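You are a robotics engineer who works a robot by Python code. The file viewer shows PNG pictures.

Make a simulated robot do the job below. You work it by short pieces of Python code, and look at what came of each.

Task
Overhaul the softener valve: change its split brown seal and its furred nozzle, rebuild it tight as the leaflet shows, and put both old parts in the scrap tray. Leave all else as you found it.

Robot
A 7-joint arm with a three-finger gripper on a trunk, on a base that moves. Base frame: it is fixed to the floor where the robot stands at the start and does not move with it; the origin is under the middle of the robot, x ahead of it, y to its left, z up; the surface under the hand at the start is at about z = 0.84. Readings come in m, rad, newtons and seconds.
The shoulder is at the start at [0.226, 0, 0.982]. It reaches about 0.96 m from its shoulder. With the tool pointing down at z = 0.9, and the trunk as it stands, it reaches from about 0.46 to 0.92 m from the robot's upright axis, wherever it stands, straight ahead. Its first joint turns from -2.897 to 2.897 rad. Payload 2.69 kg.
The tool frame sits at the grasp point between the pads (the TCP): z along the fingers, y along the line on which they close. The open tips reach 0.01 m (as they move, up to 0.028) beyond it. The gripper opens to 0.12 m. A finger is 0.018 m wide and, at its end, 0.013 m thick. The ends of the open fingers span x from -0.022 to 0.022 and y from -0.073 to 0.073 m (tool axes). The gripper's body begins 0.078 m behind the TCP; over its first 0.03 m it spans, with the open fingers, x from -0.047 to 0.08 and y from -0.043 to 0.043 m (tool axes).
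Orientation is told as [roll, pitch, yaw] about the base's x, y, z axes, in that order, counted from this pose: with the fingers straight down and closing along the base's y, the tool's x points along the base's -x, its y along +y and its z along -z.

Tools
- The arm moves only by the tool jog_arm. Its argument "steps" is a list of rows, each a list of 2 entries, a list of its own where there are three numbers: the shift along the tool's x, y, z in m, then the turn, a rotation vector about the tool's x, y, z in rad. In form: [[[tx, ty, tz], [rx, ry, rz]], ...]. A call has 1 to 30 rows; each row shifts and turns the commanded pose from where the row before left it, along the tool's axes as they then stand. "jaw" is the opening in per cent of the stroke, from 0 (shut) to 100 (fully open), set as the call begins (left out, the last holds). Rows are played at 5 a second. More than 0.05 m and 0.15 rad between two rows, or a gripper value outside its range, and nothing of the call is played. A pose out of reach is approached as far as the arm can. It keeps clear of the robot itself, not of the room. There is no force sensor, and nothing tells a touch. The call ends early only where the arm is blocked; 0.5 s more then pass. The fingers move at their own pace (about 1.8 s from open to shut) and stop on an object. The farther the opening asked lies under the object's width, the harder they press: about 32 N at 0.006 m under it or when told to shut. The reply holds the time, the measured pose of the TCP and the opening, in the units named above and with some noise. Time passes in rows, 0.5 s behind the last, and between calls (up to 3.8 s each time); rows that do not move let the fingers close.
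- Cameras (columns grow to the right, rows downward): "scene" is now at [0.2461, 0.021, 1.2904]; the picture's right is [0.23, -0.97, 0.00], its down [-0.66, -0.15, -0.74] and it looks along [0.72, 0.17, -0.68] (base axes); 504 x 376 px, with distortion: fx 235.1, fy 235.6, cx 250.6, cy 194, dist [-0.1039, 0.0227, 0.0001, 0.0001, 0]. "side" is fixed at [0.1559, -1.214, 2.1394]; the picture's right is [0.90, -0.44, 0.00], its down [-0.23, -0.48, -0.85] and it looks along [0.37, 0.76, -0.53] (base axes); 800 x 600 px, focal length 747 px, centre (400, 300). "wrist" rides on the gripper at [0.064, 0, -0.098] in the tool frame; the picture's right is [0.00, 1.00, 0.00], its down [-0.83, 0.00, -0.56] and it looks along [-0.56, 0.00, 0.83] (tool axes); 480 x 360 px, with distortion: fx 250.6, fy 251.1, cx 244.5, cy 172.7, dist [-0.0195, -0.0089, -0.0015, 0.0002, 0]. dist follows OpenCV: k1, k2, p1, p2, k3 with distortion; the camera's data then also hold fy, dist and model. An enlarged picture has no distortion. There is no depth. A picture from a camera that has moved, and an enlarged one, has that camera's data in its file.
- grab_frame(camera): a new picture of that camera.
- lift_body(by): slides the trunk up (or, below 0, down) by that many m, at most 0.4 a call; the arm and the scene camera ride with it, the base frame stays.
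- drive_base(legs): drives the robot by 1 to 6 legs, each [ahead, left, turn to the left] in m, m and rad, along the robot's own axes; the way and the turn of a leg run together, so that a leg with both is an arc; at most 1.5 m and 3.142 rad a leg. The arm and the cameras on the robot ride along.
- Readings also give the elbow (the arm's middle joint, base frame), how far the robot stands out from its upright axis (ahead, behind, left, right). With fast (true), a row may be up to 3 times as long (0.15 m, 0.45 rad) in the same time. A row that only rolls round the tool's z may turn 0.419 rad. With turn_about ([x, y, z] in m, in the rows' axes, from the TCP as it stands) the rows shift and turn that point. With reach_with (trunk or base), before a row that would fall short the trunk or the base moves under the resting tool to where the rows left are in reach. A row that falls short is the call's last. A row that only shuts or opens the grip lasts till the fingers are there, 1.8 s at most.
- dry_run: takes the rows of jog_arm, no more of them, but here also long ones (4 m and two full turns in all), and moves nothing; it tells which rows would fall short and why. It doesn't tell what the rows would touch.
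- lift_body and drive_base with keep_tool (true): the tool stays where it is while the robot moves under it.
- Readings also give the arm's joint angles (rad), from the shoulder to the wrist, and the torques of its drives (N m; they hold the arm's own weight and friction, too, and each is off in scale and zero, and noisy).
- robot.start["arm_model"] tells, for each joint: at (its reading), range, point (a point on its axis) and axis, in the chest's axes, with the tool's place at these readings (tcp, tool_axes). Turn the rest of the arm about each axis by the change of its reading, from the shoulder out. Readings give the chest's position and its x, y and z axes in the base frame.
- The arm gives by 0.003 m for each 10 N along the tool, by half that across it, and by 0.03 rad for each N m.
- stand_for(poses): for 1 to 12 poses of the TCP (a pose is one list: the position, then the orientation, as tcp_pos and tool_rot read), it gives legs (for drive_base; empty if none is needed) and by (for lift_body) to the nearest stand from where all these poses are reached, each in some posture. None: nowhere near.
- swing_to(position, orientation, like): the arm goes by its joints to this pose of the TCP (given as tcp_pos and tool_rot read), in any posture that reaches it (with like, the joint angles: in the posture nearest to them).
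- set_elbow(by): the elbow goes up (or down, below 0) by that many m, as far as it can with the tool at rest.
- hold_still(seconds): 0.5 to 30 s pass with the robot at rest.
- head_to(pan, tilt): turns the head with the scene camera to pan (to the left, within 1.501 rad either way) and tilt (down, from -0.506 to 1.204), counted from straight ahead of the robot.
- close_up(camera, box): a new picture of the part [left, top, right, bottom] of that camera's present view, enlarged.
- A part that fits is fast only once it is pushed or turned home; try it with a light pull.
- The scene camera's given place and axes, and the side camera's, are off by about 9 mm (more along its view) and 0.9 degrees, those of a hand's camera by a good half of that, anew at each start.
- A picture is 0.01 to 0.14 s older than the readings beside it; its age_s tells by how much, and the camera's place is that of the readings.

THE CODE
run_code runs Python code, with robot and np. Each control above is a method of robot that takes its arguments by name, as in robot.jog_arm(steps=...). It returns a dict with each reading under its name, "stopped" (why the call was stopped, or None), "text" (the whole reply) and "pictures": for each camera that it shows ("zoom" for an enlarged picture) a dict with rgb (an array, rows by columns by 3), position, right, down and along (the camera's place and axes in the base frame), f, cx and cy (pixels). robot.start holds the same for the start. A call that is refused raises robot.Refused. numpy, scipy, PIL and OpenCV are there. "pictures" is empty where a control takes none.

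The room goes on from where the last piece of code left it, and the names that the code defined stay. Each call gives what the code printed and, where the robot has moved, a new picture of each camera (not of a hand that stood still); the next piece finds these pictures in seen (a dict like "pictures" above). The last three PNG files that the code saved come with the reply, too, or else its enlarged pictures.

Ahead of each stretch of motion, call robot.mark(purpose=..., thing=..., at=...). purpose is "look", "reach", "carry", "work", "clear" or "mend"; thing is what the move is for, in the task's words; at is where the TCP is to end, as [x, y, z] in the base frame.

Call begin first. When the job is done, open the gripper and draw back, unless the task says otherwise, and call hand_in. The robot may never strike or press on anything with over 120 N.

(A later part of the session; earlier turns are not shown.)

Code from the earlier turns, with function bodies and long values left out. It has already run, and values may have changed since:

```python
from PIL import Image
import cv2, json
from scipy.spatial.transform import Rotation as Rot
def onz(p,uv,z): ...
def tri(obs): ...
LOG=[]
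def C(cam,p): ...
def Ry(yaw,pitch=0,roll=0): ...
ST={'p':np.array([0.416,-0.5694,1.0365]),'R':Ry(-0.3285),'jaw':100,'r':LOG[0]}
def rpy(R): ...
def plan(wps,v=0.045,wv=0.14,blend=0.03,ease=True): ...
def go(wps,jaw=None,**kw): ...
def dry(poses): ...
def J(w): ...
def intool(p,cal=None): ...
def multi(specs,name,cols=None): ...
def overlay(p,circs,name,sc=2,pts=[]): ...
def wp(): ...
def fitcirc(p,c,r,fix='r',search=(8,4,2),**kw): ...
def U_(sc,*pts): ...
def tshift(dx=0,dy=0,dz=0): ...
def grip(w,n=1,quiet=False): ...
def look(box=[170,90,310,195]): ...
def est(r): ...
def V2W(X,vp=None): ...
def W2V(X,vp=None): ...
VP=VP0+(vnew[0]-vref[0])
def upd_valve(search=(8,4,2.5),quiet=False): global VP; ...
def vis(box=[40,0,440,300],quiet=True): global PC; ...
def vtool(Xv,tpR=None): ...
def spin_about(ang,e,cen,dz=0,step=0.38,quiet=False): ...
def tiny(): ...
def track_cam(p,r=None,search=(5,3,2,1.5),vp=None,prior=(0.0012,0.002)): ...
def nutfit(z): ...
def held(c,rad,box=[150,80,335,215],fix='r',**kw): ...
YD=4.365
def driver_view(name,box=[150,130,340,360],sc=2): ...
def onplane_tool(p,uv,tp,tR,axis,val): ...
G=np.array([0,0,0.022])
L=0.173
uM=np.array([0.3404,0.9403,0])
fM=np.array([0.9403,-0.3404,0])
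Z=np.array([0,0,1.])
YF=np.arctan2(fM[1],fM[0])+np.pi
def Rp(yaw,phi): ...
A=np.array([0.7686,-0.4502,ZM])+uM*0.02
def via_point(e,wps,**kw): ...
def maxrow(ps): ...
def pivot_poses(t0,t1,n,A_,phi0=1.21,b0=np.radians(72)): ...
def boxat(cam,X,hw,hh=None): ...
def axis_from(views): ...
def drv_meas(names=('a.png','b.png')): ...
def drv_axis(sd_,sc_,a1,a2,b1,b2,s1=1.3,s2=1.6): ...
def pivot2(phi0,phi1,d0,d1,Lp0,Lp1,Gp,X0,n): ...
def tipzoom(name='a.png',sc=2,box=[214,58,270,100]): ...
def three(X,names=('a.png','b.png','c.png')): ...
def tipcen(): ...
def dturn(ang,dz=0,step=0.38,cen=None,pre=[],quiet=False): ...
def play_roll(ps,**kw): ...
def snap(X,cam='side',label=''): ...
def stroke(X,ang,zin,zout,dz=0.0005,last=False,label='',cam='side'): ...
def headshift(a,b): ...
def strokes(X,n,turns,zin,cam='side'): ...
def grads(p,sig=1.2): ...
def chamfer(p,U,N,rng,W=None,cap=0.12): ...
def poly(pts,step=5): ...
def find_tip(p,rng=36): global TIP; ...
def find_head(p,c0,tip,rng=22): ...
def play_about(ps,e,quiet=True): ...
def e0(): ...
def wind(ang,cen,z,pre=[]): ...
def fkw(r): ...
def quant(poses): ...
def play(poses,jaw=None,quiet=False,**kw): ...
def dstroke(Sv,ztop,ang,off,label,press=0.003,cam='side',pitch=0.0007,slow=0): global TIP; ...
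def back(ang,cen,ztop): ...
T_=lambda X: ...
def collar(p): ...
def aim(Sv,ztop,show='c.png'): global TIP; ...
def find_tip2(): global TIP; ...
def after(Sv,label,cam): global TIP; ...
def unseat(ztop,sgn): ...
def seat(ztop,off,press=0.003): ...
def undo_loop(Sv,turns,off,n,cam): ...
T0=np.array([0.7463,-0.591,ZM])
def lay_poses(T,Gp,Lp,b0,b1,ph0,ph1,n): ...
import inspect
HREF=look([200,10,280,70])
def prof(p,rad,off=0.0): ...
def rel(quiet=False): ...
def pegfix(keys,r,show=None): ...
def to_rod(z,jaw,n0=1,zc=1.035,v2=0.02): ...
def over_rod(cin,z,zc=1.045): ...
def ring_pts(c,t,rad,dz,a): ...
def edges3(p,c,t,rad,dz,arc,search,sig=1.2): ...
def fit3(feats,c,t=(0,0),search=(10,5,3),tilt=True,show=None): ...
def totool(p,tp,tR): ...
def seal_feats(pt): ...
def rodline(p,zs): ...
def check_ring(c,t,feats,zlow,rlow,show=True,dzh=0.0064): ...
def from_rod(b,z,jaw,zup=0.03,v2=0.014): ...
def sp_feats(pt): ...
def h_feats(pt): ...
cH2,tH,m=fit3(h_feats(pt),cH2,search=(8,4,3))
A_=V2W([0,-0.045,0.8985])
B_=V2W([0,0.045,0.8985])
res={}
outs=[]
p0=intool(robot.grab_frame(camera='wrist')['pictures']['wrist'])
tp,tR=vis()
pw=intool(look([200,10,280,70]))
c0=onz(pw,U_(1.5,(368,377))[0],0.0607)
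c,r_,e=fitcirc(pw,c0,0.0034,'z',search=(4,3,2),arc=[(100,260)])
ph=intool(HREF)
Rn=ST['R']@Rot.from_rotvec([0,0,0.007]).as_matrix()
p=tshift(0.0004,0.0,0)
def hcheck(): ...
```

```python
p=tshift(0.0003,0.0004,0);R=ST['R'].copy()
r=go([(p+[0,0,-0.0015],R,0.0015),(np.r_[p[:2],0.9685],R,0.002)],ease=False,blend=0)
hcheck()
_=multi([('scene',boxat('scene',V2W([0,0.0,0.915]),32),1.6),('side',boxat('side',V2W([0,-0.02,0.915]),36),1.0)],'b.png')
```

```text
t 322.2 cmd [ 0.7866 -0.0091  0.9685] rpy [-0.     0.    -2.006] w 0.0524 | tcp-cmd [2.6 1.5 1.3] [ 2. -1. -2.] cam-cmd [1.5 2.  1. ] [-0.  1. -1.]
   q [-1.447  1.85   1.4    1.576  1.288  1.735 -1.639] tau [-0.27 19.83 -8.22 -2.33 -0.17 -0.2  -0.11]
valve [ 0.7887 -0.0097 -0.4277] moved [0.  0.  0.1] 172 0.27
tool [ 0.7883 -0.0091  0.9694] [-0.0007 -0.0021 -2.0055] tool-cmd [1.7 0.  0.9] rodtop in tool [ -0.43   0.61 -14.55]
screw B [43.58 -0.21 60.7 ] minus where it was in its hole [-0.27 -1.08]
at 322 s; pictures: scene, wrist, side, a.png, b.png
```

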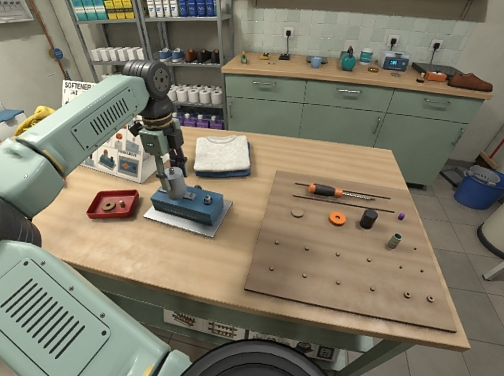

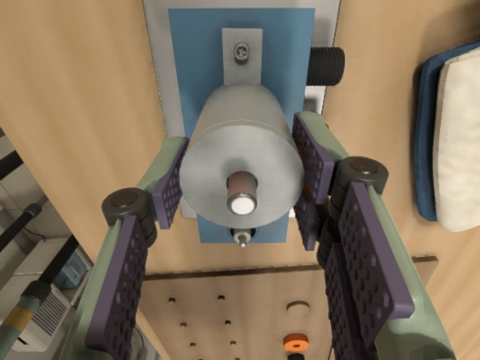

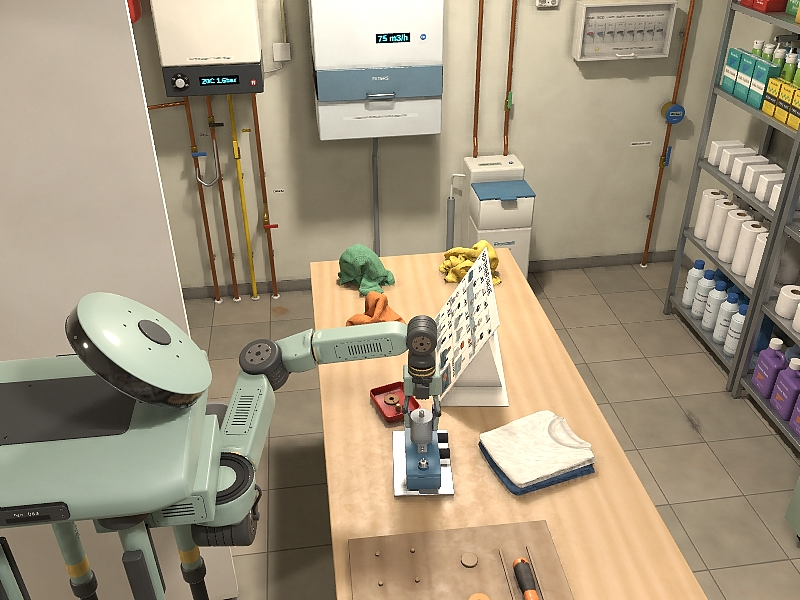

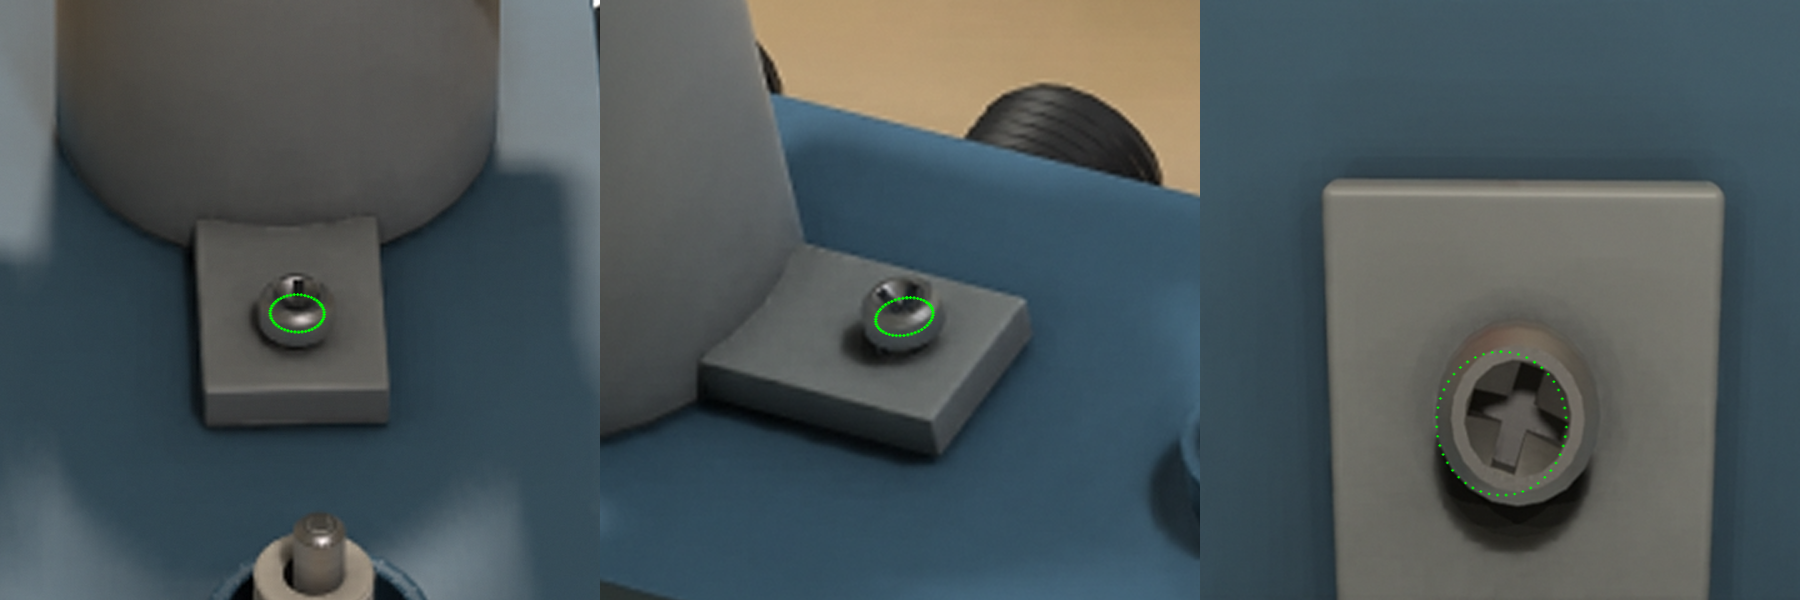

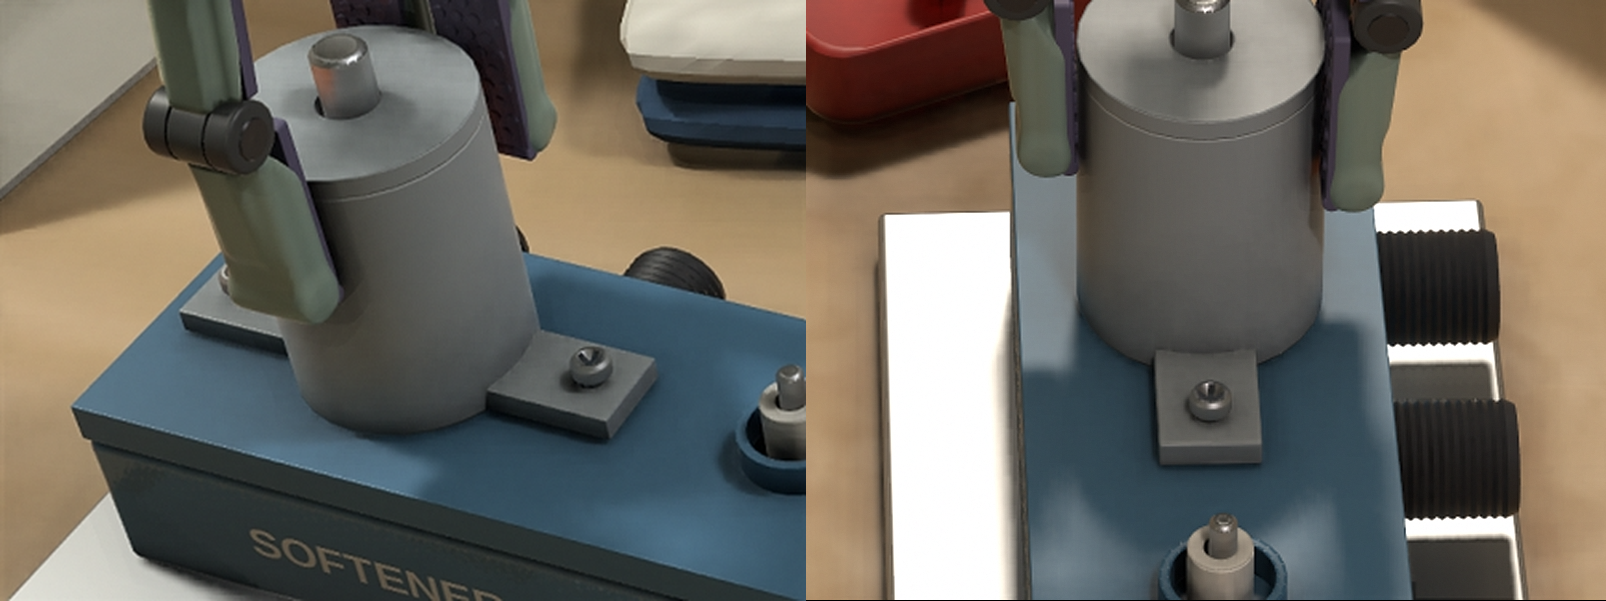

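```python
robot.mark(purpose='work',thing='grey housing',at=[VP[0],VP[1],0.968])
Rn=ST['R']@Rot.from_rotvec([0,0,-0.009]).as_matrix()
r=go([(tshift(0,0.0002,0.003),Rn,0.0015)],ease=False,blend=0)
upd_valve();tp,tR=rel()
pt=intool(look([130,110,360,282]));cH3,tH,m=fit3([(pt,0.0264,0,[(125,235),(-35,35)])],cH2,search=(8,4,3),tilt=False);print(cH3*1000,np.degrees(tH),m)
pS,pD,pw=multi([('scene',boxat('scene',A_+[0,0,0.01],21),1.3),('side',boxat('side',A_+[0,0,0.01],20),0.8),('wrist',[200,10,280,70],1.3)],'a.png')
print('screw B',onz(intool(pw),np.array([246,248.]),tp[2]-0.9116)*1000)
```

```text
t 323.0 cmd [ 0.7868 -0.0092  0.9655] rpy [-0.     0.    -1.997] w 0.0524 | tcp-cmd [2.3 1.5 4.2] [ 2.  0. -3.] cam-cmd [0.6 1.4 2.8] [ 2. -0. -5.]
   q [-1.447  1.85   1.401  1.576  1.29   1.733 -1.646] tau [-0.29 18.69 -7.43 -2.07 -0.41 -0.18 -0.13]
valve [ 0.7887 -0.0098 -0.4277] moved [-0. -0.  0.] 171 0.27
tool [ 0.7882 -0.0094  0.9687] [ 0.0001 -0.0002 -2.0019] tool-cmd [ 1.4 -0.2  3.2] rodtop in tool [ -0.15   0.58 -15.25]
[ 1.1146  0.8927 -2.4451] [-0. -0.] 0.28
screw B [44.4508  0.3361 57.1494]
at 323 s; pictures: scene, wrist, side, a.png
```

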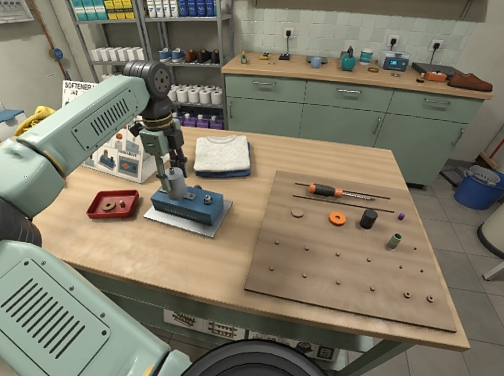

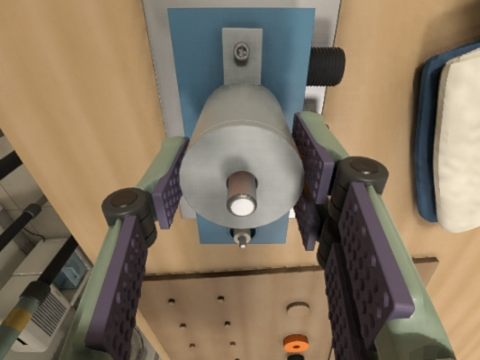

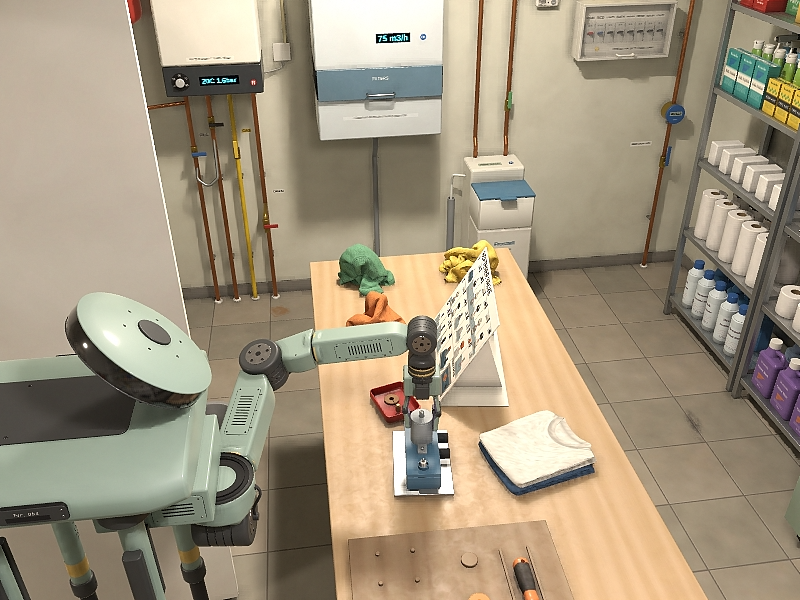

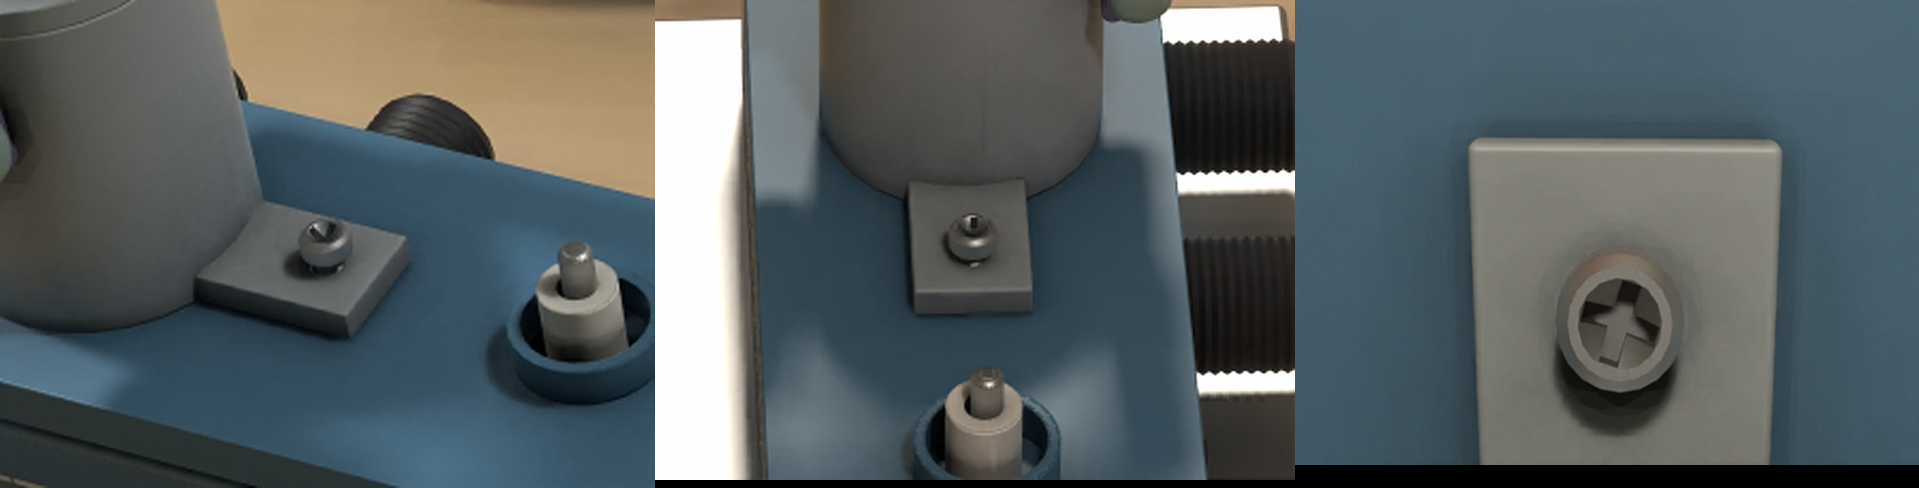

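```python
for i,rr in enumerate(LOG):
    if 'cmd' in rr and 0.6<rr['cmd'][0][0] and rr['cmd'][0][1]<-0.36 and 90<rr.get('time',rr.get('t',0))<232:
        R_=rr['cmd'][1]
        print(i,round(rr.get('time',rr.get('t',0)),1),np.round(rr['cmd'][0],4),'z',np.round(R_[:,2],3),'y',np.round(R_[:,1],3),'w',np.round(rr.get('opening',rr.get('gripper',0)),4),'q',np.round(rr.get('joints',rr.get('arm_joints',[0])),2))
print(LOG[-1].keys())
```

```text
dict_keys(['stopped', 'text', 'time_s', 'tcp_pos', 'tool_rot', 'gripper_width', 'joint angles', 'joint torques', 'elbow', "joints allow a turn about the tool's z of", 'trunk travel left (down, up)', 'robot x, y, heading', 'stands out', 'chest position', 'chest axes', 'head pan, tilt', 'pictures', 'cmd', 'cam'])
at 323 s; pictures: none, as the robot has not moved
```

```python
M=np.c_[fM,uM,Z]
for i,rr in enumerate(LOG):
    if 'cmd' in rr and 100<rr['time_s']<229:
        R_=rr['cmd'][1];pp=rr['cmd'][0]
        if pp[1]<-0.2 or abs(R_[2,2]+1)>1e-3:
            print(i,round(rr['time_s'],1),np.round(pp,4),'relA',np.round((pp-A)@M*1000,1),'z',np.round(R_[:,2]@M,2),'y',np.round(R_[:,1]@M,2),'w',rr['gripper_width'],'q',np.round(rr['joint angles'],2))
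        else: print(i,round(rr['time_s'],1),np.round(pp,4),'yaw',round(rpy(R_)[2],3),'w',rr['gripper_width'],'q6,7',np.round(rr['joint angles'][5:],2),'ch',round(rr['chest position'][2],3))
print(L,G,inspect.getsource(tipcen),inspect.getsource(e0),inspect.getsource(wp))
```

```text
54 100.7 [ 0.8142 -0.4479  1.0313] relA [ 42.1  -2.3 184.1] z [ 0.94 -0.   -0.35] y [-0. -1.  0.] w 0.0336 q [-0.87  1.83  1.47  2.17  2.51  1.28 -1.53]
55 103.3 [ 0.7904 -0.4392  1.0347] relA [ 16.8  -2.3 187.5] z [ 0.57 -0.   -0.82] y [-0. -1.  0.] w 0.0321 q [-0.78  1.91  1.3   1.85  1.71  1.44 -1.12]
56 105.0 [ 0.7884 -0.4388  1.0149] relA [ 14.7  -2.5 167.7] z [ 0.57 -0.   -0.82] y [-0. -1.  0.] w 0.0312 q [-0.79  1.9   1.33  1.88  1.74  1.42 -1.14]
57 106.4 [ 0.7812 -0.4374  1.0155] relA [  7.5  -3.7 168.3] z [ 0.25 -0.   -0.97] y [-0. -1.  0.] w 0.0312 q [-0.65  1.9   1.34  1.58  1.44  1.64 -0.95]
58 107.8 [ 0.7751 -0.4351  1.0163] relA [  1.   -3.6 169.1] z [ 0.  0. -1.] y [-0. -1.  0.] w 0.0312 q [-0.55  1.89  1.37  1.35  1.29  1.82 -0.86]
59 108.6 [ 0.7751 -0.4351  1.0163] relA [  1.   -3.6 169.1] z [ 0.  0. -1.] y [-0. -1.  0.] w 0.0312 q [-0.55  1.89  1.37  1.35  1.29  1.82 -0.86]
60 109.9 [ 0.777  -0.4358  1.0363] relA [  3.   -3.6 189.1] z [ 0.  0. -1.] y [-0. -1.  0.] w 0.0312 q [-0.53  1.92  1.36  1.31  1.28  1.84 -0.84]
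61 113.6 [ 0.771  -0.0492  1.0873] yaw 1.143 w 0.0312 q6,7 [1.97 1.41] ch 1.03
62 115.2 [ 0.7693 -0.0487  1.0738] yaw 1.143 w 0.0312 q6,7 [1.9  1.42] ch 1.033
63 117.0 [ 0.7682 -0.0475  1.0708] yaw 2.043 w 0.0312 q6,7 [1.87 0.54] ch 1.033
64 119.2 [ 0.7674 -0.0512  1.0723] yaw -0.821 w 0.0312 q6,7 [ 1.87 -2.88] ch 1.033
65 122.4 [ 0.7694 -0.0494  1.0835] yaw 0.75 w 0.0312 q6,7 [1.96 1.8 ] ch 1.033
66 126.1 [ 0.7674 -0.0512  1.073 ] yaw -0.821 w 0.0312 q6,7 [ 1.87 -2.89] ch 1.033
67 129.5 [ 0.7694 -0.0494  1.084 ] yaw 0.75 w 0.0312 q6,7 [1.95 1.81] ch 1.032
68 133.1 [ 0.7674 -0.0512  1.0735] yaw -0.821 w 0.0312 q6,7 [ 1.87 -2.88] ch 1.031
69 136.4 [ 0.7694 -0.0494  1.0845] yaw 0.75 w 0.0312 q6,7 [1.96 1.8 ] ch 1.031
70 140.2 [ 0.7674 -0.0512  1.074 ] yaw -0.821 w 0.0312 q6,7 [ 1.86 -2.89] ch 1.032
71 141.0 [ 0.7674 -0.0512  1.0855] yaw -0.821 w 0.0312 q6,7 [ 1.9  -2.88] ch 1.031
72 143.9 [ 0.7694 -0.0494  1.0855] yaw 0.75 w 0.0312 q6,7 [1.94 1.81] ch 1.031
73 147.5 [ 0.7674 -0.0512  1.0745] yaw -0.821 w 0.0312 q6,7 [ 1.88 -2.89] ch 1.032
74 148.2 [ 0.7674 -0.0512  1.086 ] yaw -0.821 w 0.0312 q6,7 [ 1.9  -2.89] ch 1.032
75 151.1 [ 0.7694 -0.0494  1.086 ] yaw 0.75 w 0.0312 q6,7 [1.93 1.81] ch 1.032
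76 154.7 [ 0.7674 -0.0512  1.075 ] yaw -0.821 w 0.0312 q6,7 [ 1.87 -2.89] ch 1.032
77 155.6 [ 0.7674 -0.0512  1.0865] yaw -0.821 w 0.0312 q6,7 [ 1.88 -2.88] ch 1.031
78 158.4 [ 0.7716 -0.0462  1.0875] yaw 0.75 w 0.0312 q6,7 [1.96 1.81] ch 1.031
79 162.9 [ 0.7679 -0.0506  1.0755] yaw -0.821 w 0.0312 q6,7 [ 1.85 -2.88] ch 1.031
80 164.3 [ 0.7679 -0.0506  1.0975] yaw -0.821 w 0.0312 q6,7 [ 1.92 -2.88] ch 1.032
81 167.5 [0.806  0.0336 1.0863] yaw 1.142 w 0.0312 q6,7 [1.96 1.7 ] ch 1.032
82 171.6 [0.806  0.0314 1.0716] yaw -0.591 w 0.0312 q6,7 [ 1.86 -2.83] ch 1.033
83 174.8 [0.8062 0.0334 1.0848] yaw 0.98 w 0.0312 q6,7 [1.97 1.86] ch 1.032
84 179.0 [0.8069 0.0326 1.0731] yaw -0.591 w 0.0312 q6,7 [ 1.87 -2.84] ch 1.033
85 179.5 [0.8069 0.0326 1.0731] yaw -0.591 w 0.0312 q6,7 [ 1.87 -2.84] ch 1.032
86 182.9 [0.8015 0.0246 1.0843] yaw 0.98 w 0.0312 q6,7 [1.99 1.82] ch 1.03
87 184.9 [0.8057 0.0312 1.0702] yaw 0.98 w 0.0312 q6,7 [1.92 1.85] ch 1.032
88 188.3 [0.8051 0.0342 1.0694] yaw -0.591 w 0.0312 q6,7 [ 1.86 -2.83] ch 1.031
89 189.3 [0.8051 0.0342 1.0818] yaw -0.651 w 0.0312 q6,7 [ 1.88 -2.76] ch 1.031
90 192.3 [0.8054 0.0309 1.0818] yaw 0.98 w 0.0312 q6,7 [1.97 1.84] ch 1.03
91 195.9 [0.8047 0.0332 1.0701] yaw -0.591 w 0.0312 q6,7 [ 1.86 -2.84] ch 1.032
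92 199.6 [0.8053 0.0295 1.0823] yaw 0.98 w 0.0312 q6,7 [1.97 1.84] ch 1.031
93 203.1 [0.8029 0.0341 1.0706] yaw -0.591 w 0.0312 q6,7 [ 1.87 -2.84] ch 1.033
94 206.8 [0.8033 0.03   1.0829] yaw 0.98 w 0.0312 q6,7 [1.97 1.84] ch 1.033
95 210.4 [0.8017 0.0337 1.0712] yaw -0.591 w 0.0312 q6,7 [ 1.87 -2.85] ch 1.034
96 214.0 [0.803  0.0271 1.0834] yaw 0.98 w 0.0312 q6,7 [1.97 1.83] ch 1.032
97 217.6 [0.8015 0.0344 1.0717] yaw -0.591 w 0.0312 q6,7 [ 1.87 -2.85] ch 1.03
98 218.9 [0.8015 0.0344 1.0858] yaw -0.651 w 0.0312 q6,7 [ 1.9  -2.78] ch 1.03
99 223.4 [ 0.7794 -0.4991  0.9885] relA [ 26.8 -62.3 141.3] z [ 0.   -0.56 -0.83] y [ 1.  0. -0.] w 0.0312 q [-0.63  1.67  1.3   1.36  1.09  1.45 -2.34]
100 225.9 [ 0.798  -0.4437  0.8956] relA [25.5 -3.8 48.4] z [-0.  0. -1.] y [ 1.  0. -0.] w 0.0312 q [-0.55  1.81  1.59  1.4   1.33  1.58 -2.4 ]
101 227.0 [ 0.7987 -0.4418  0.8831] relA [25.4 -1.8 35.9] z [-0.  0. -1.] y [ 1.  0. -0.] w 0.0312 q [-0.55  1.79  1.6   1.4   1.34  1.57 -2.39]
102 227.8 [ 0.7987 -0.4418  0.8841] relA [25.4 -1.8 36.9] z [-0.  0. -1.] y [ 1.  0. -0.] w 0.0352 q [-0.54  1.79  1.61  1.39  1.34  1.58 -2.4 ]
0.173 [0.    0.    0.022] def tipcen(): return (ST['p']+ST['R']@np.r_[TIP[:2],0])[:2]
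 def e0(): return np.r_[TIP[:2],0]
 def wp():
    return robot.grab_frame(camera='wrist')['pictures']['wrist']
at 323 s; pictures: none, as the robot has not moved
```

```python
for i in range(46,56):
    rr=LOG[i];R_=rr['cmd'][1];pp=rr['cmd'][0]
    print(i,round(rr['time_s'],1),np.round(pp,4),'relA',np.round((pp-A)@M*1000,1),'relT0',np.round((pp-T0)@M*1000,1),'z',np.round(R_[:,2]@M,2),'y',np.round(R_[:,1]@M,2),'w',rr['gripper_width'],'q',np.round(rr['joint angles'],2))
pS=C('scene',robot.close_up(camera='scene',box=boxat('scene',[0.78,-0.49,0.86],62))['pictures']['zoom'])
overlay(pS,[],'a.png',2.4,pts=[A,T0])
pD=C('side',robot.close_up(camera='side',box=boxat('side',[0.80,-0.40,0.86],50))['pictures']['zoom'])
overlay(pD,[],'b.png',1,pts=[A])
```

```text
46 83.5 [ 0.7874 -0.0084  1.0068] relA [-132.7  401.8  159.6] relT0 [-159.7  561.8  159.6] z [ 0.  0. -1.] y [-0.84  0.54  0.  ] w 0.0424 q [-1.39  1.93  1.28  1.42  1.24  1.89  2.03]
47 87.9 [ 0.6918 -0.4417  0.897 ] relA [-75.1 -38.2  49.8] relT0 [-102.   121.8   49.8] z [ 0.  0. -1.] y [ 0.01 -1.    0.  ] w 0.0424 q [-0.64  1.91  1.46  1.73  1.22  1.62 -1.1 ]
48 89.2 [ 0.6935 -0.4418  0.8778] relA [-73.5 -37.7  30.6] relT0 [-100.4  122.3   30.6] z [ 0.  0. -1.] y [ 0.01 -1.    0.  ] w 0.0424 q [-0.64  1.87  1.48  1.74  1.26  1.61 -1.1 ]
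49 90.0 [ 0.6935 -0.4418  0.8808] relA [-73.5 -37.7  33.6] relT0 [-100.4  122.3   33.6] z [ 0.  0. -1.] y [ 0.01 -1.    0.  ] w 0.0537 q [-0.65  1.87  1.48  1.75  1.26  1.61 -1.1 ]
50 93.2 [ 0.798  -0.4345  0.945 ] relA [22.3  4.8 97.8] relT0 [ -4.7 164.8  97.8] z [ 0.  0. -1.] y [1.   0.02 0.  ] w 0.0537 q [-0.53  2.    1.59  1.28  1.15  1.67 -2.35]
51 94.5 [ 0.8045 -0.4292  0.8803] relA [26.6 12.  33.1] relT0 [ -0.4 172.   33.1] z [ 0.  0. -1.] y [ 1. -0.  0.] w 0.0425 q [-0.56  1.92  1.65  1.36  1.21  1.57 -2.34]
52 95.5 [ 0.8045 -0.4292  0.8803] relA [26.6 12.  33.1] relT0 [ -0.4 172.   33.1] z [ 0.  0. -1.] y [ 1. -0.  0.] w 0.0336 q [-0.56  1.93  1.65  1.36  1.21  1.57 -2.34]
Traceback (most recent call last):
  File "code153", line 2, in <module>
    rr=LOG[i];R_=rr['cmd'][1];pp=rr['cmd'][0]
                 ~~^^^^^^^
KeyError: 'cmd'
at 323 s; pictures: none, as the robot has not moved
```

```python
print(LOG[53]['text'][:900])
for i in (99,100,101): print(LOG[i]['text'][:200])
pS=C('scene',robot.close_up(camera='scene',box=boxat('scene',[0.78,-0.49,0.86],62))['pictures']['zoom'])
overlay(pS,[],'a.png',2.4,pts=[A,T0])
pD=C('side',robot.close_up(camera='side',box=boxat('side',[0.80,-0.40,0.86],50))['pictures']['zoom'])
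overlay(pD,[],'b.png',1,pts=[A])
```

```text
time_s: 96.7
tcp_pos: [0.8059, -0.4294, 0.9299]
tool_rot: [0.005, 0.002, -1.918]
gripper_width: 0.0336
joint angles: [-0.557, 1.92, 1.642, 1.363, 1.218, 1.574, -2.346]
joint torques: [-0.58, 22.9, -9.01, -3.49, -0.35, -0.06, 0.03]
elbow: [0.617, -0.1219, 1.1488]
trunk travel left (down, up): [-0.609, 0.004]
robot x, y, heading: [0.0685, -0.0897, -0.327]
stands out: [0.86, 0.306, 0.306, 0.306]
chest position: [0.1868, -0.1304, 1.0309]
chest axes: [[0.9467, -0.322, -0.0004], [0.322, 0.9467, 0.0], [0.0004, -0.0001, 1.0]]
head pan, tilt: [0.229, 0.745]
time_s: 223.4
tcp_pos: [0.7816, -0.498, 0.9881]
tool_rot: [-0.001, -0.599, -1.918]
gripper_width: 0.0312
joint angles: [-0.632, 1.674, 1.295, 1.356, 1.086, 1.449, -2.335]
joint torques: [-0.34, 22.63,
time_s: 225.9
tcp_pos: [0.798, -0.443, 0.8982]
tool_rot: [0.002, -0.014, -1.918]
gripper_width: 0.0312
joint angles: [-0.546, 1.806, 1.587, 1.395, 1.326, 1.585, -2.402]
joint torques: [-0.09, 21.92, -
time_s: 227.0
tcp_pos: [0.8008, -0.4433, 0.8842]
tool_rot: [-0.004, -0.013, -1.923]
gripper_width: 0.0312
joint angles: [-0.546, 1.792, 1.602, 1.395, 1.337, 1.571, -2.393]
joint torques: [0.31, 21.23,
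at 323 s; pictures: a.png, b.png
```

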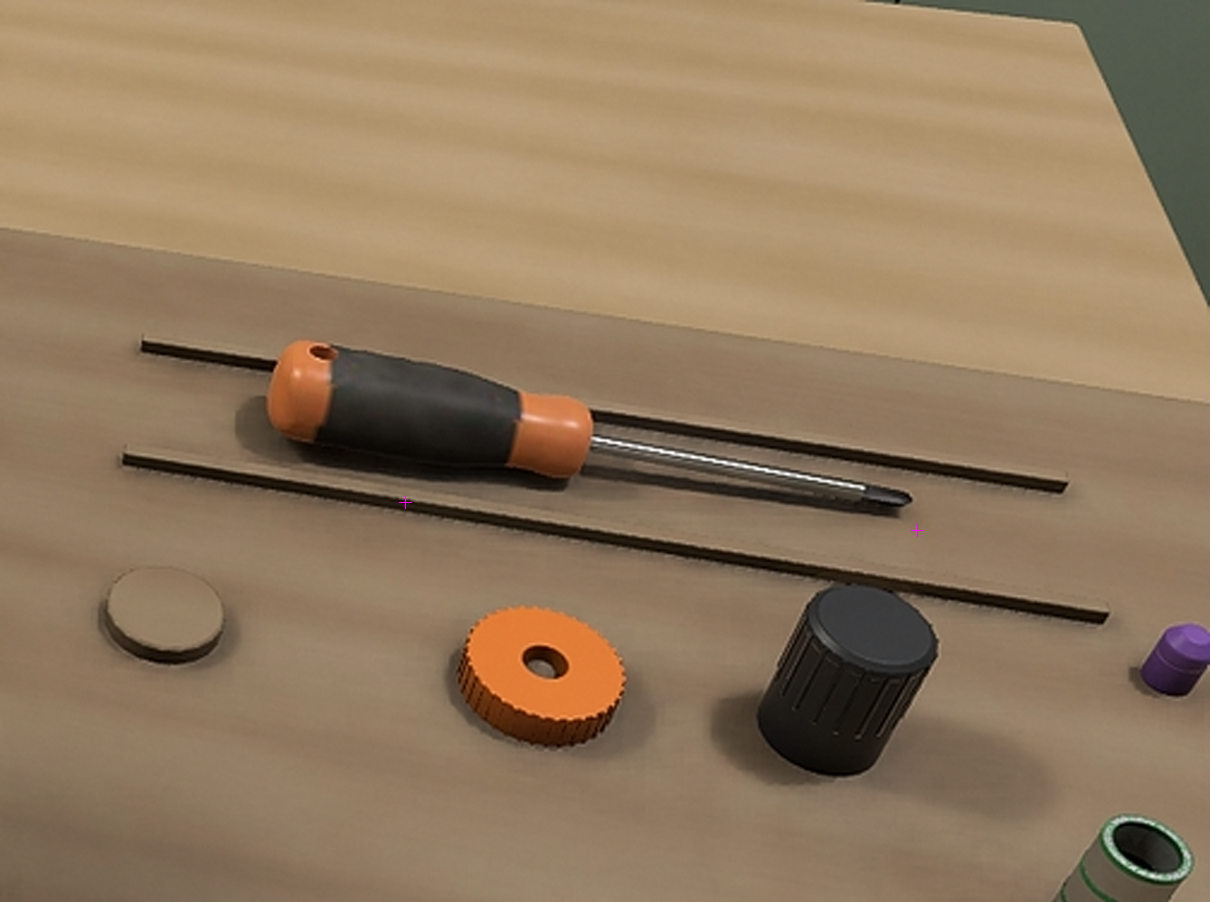

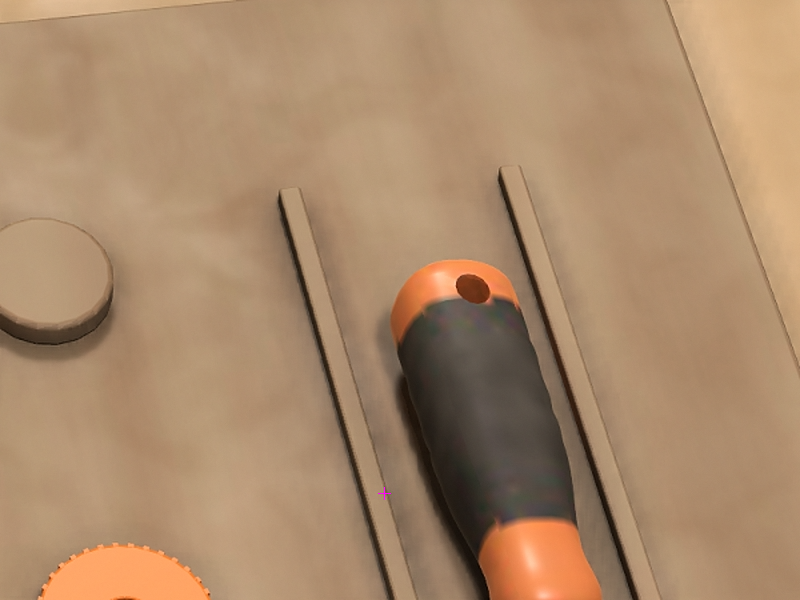

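```python
def relT(X): return np.round((np.array(X)-T0)@M*1000,1)
Xh,e=tri([(pS,U_(2.4,(322,353))[0]),(pD,np.array([473,289.]))]);print('hole',Xh,relT(Xh),e)
for z in (0.852,0.854,0.856): print('tip',z,relT(onz(pS,U_(2.4,(913,499))[0],z)))
for z in (0.858,0.860): print('shaft root',z,relT(onz(pS,U_(2.4,(592,441))[0],z)))
# handle centre line from the side picture's silhouette
for (ul,ur) in (((398,345),(524,318)),((420,425),(552,402)),((448,490),(572,475)),((482,552),(582,535))):
    a=onz(pD,np.array(ul,float),0.8625);b=onz(pD,np.array(ur,float),0.8625);print(relT((a+b)/2),np.linalg.norm(a-b))
print('rails',relT(onz(pD,np.array([290,190.]),0.853)),relT(onz(pD,np.array([510,168.]),0.853)),relT(A))
```

```text
hole [ 0.8143 -0.4095  0.8797] [  2.1 193.8  32.5] [0.0001, 0.0001]
tip 0.852 [9.5 1.6 4.8]
tip 0.854 [7.  2.7 6.8]
tip 0.856 [4.6 3.7 8.8]
shaft root 0.858 [  5.7 103.   10.8]
shaft root 0.86 [  3.3 103.6  12.8]
[  0.5 194.5  15.3] 0.03454156129248
[  0.6 169.2  15.3] 0.03510679175849583
[  1.4 148.3  15.3] 0.03199974447900005
[  2.3 130.3  15.3] 0.02597685860573465
rails [-30.8 251.5   5.8] [ 29.1 251.8   5.8] [-27. 160.   0.]
at 323 s; pictures: none, as the robot has not moved
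```

```python
GX=T0+fM*0.0009+uM*0.1625;print(GX)
robot.mark(purpose='reach',thing='screwdriver',at=[GX[0],GX[1],0.8845])
p=ST['p'].copy();R=ST['R'].copy();b=GX[:2]-[0.0018,0.0];YD2=YD+0.02
r=play([(p+[0,0,0.002],R)]+plan([(p+[0,0,0.02],R,0.012),(np.r_[p[:2],1.03],R,0.03),(np.array([p[0]+0.002,-0.09,1.035]),R),(np.r_[b+[0,0.02],0.98],Ry(YD2)),(np.r_[b,0.95],Ry(YD2),0.03),(np.r_[b,0.925],Ry(YD2),0.02)],blend=0.02),jaw=J(0.062))
pe,Re=est(r);print(relT(pe))
pw=C('wrist',wp());overlay(pw,[],'a.png',2,pts=[GX+Z*0.0155+fM*0.0175,GX+Z*0.0155-fM*0.0175,T0+fM*0.005+uM*0.0035+Z*0.0085])
_=multi([('scene',boxat('scene',V2W([0,0.0,0.925]),32),1.6),('side',boxat('side',GX,40),1.0)],'b.png')
```

```text
[ 0.8025 -0.4385  0.8472]
t 326.8 cmd [ 0.8007 -0.4385  0.925 ] rpy [-0.     0.    -1.898] w 0.0616 | tcp-cmd [1.  0.3 2.6] [ 3. -3. -5.] cam-cmd [ 0.3 -0.2  3.1] [-0. -0. -7.]
   q [-0.538  1.901  1.632  1.361  1.239  1.583 -2.382] tau [-0.71 21.51 -8.61 -3.01 -0.18 -0.19 -0.04]
[ -0.2 162.2  80.7]
at 327 s; pictures: scene, wrist, side, a.png, b.png
```

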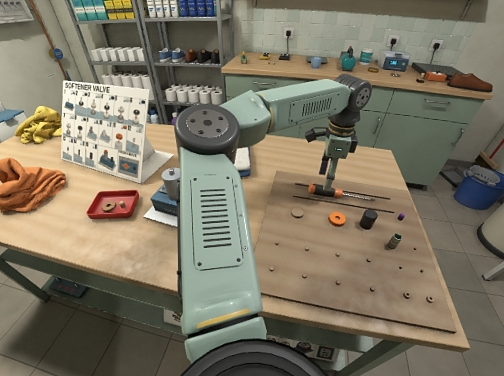

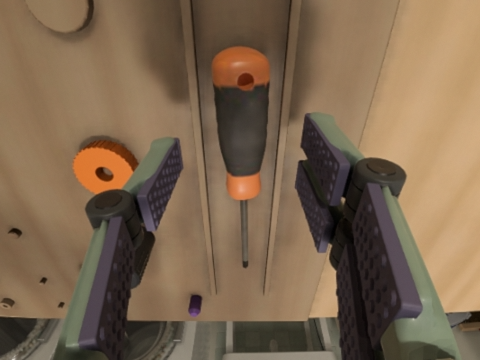

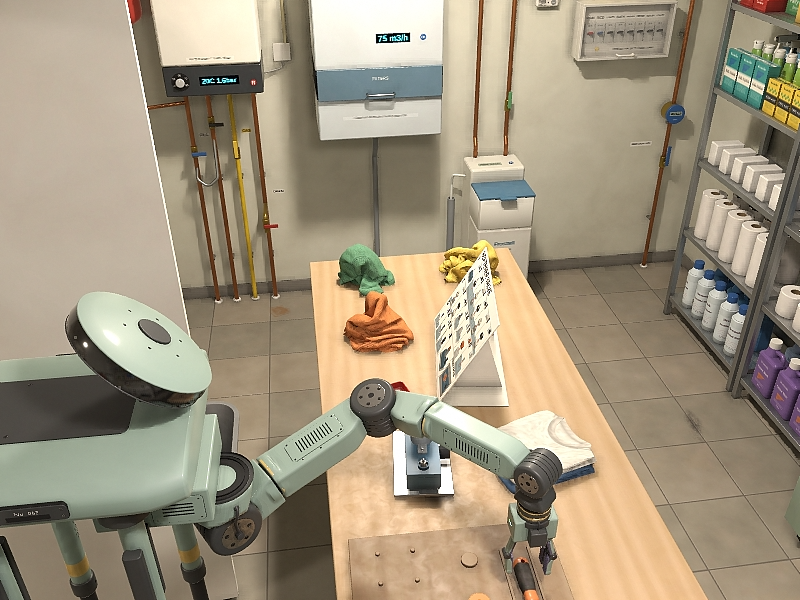

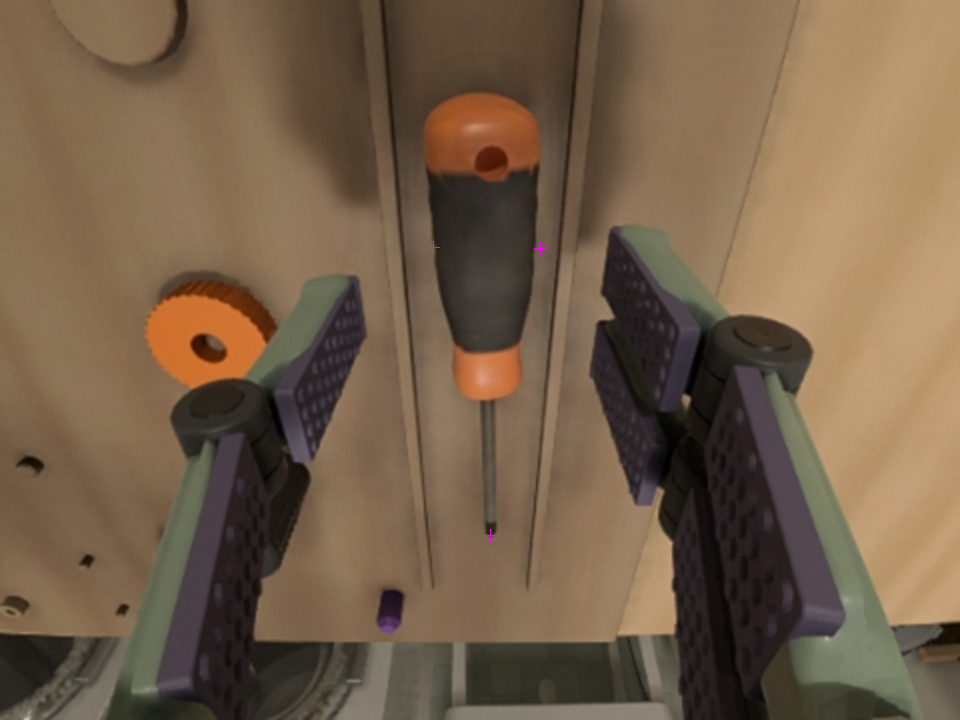

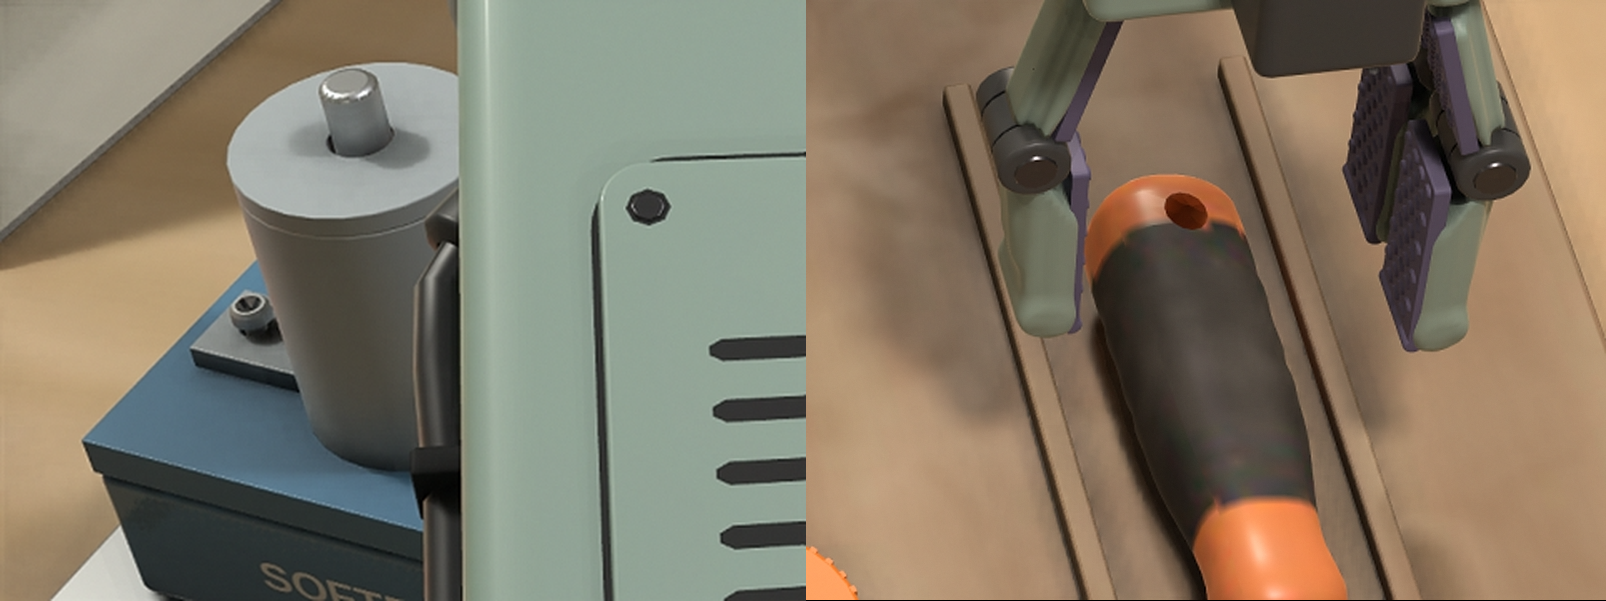

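```python
r=go([(np.r_[ST['p'][:2],0.8835],ST['R'],0.012)],jaw=J(0.044));print(relT(est(r)[0]))
r=grip(0.0295,2);print(relT(est(r)[0]))
pw=C('wrist',wp());pt=intool(wp())
pS,pD=multi([('scene',boxat('scene',[0.78,-0.49,0.86],56),2),('side',boxat('side',GX,40),1.0)],'b.png')
pz=intool(look([214,240,274,345]));Image.fromarray(pz['rgb']).resize((960,720)).save('a.png')
```

```text
t 328.2 cmd [ 0.8007 -0.4385  0.8835] rpy [-0.     0.    -1.898] w 0.0435 | tcp-cmd [-0.3  0.2  1.3] [ 3. -4.  2.] cam-cmd [0.3 1.  1.7] [ 2. -2.  2.]
   q [-0.548  1.838  1.658  1.405  1.295  1.532 -2.414] tau [-0.71 21.36 -8.67 -2.65 -0.13 -0.21 -0.06]
[ -1.  162.5  37.8]
t 329.2 cmd [ 0.8007 -0.4385  0.8835] rpy [-0.     0.    -1.898] w 0.0333 | tcp-cmd [-0.2  0.3  1.2] [ 1. -4.  2.] cam-cmd [0.3 1.2 1.6] [ 2. -2.  2.]
   q [-0.548  1.838  1.66   1.405  1.295  1.532 -2.414] tau [-0.25 21.75 -8.6  -2.53 -0.23 -0.11  0.01]
[ -1.  162.6  37.7]
at 329 s; pictures: scene, wrist, side, b.png, a.png
```

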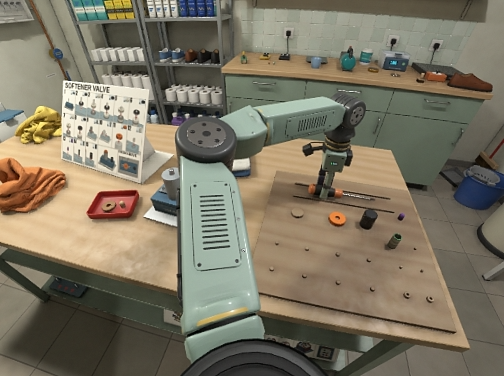

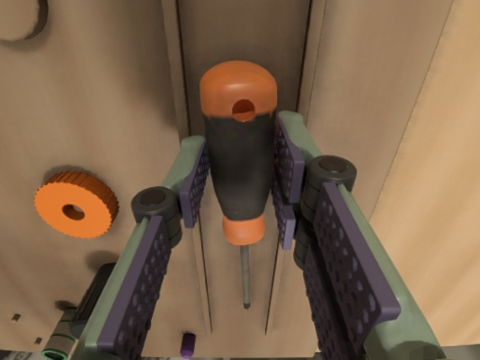

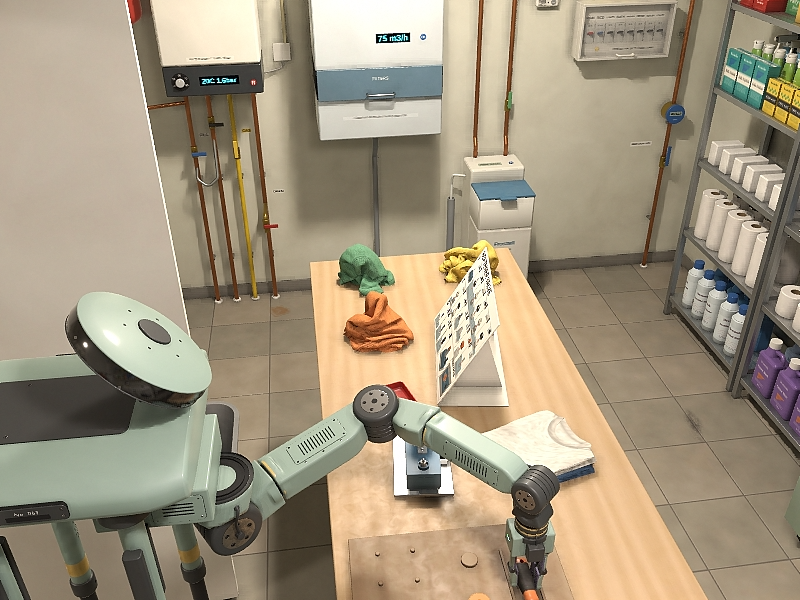

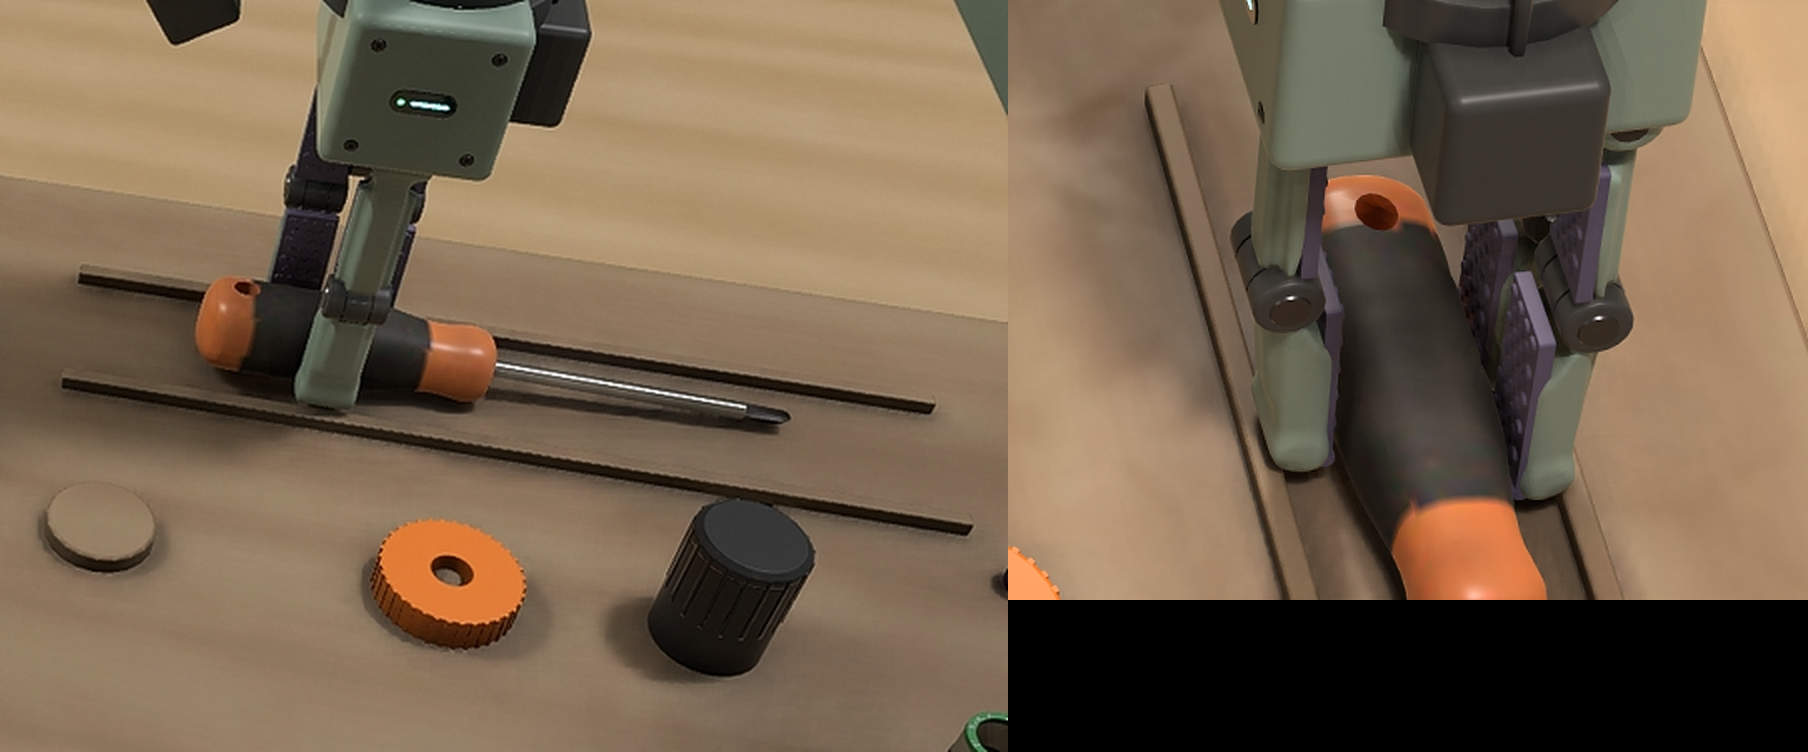

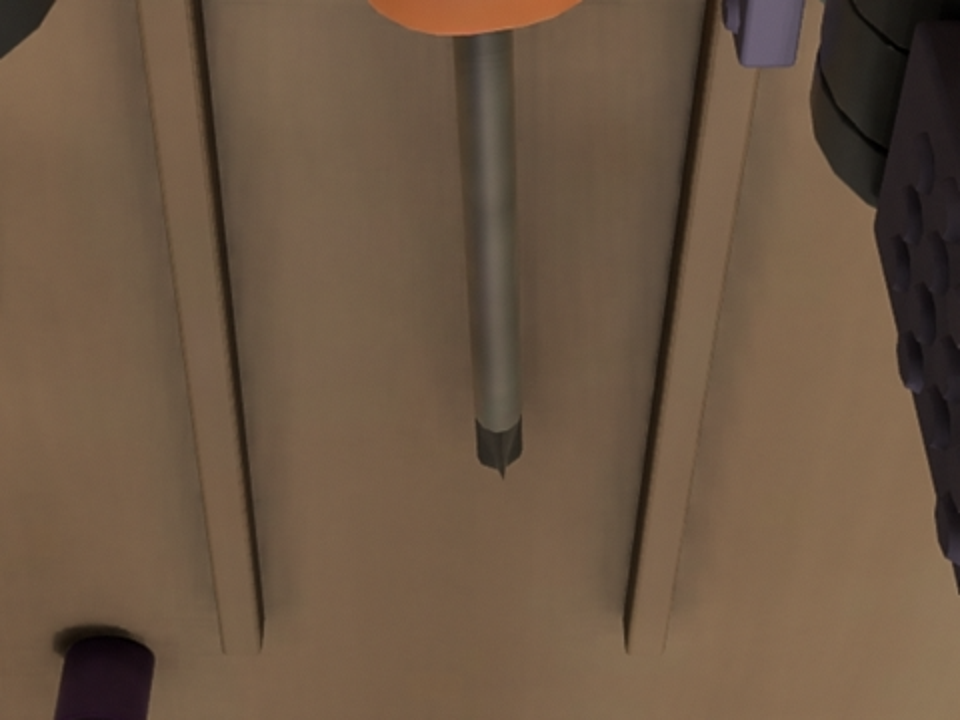

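```python
eT=np.array([-0.159,0.003,0.029]);X0=ST['p']+ST['R']@eT;RF=Rp(YF,1.21)
ps=via_point(eT,[(X0+[0,0,0.01],ST['R'],0.008),(X0+[0,0,0.05],ST['R'],0.025),(A+fM*0.006+Z*0.04,RF),(A+fM*0.005+Z*0.011,RF,0.012)],wv=0.135,blend=0.012)
print(len(ps),maxrow(ps) if callable(maxrow) else '');d_=dry(ps)
print(np.round([(p+R@np.array([0.022,0,0.03]))[2] for p,R in ps],3).min(), np.round((ps[-1][0]-A)@M*1000,1))
robot.mark(purpose='carry',thing='screwdriver',at=[float(x) for x in ps[-1][0]])
r=play(ps)
pS,pD=multi([('scene',boxat('scene',A+Z*0.05,42,42),1.6),('side',boxat('side',A+Z*0.06,66,66),1.1)],'b.png')
```

```text
21 (np.float64(0.024), np.float64(0.131), 21)
every row is in reach
0.857 [ 34.   3. 170.]
t 333.8 cmd [ 0.8084 -0.4401  1.0172] rpy [-0.001  1.209  2.794] w 0.0333 | tcp-cmd [2.  0.8 2.1] [-2. -2. -1.] cam-cmd [ 3.2 -0.6  1.2] [-0. -1. -1.]
   q [-0.901  1.871  1.518  2.206  2.534  1.248 -1.599] tau [-0.38 15.97 -9.96 -2.84  1.3   0.   -0.01]
at 334 s; pictures: scene, wrist, side, b.png
```

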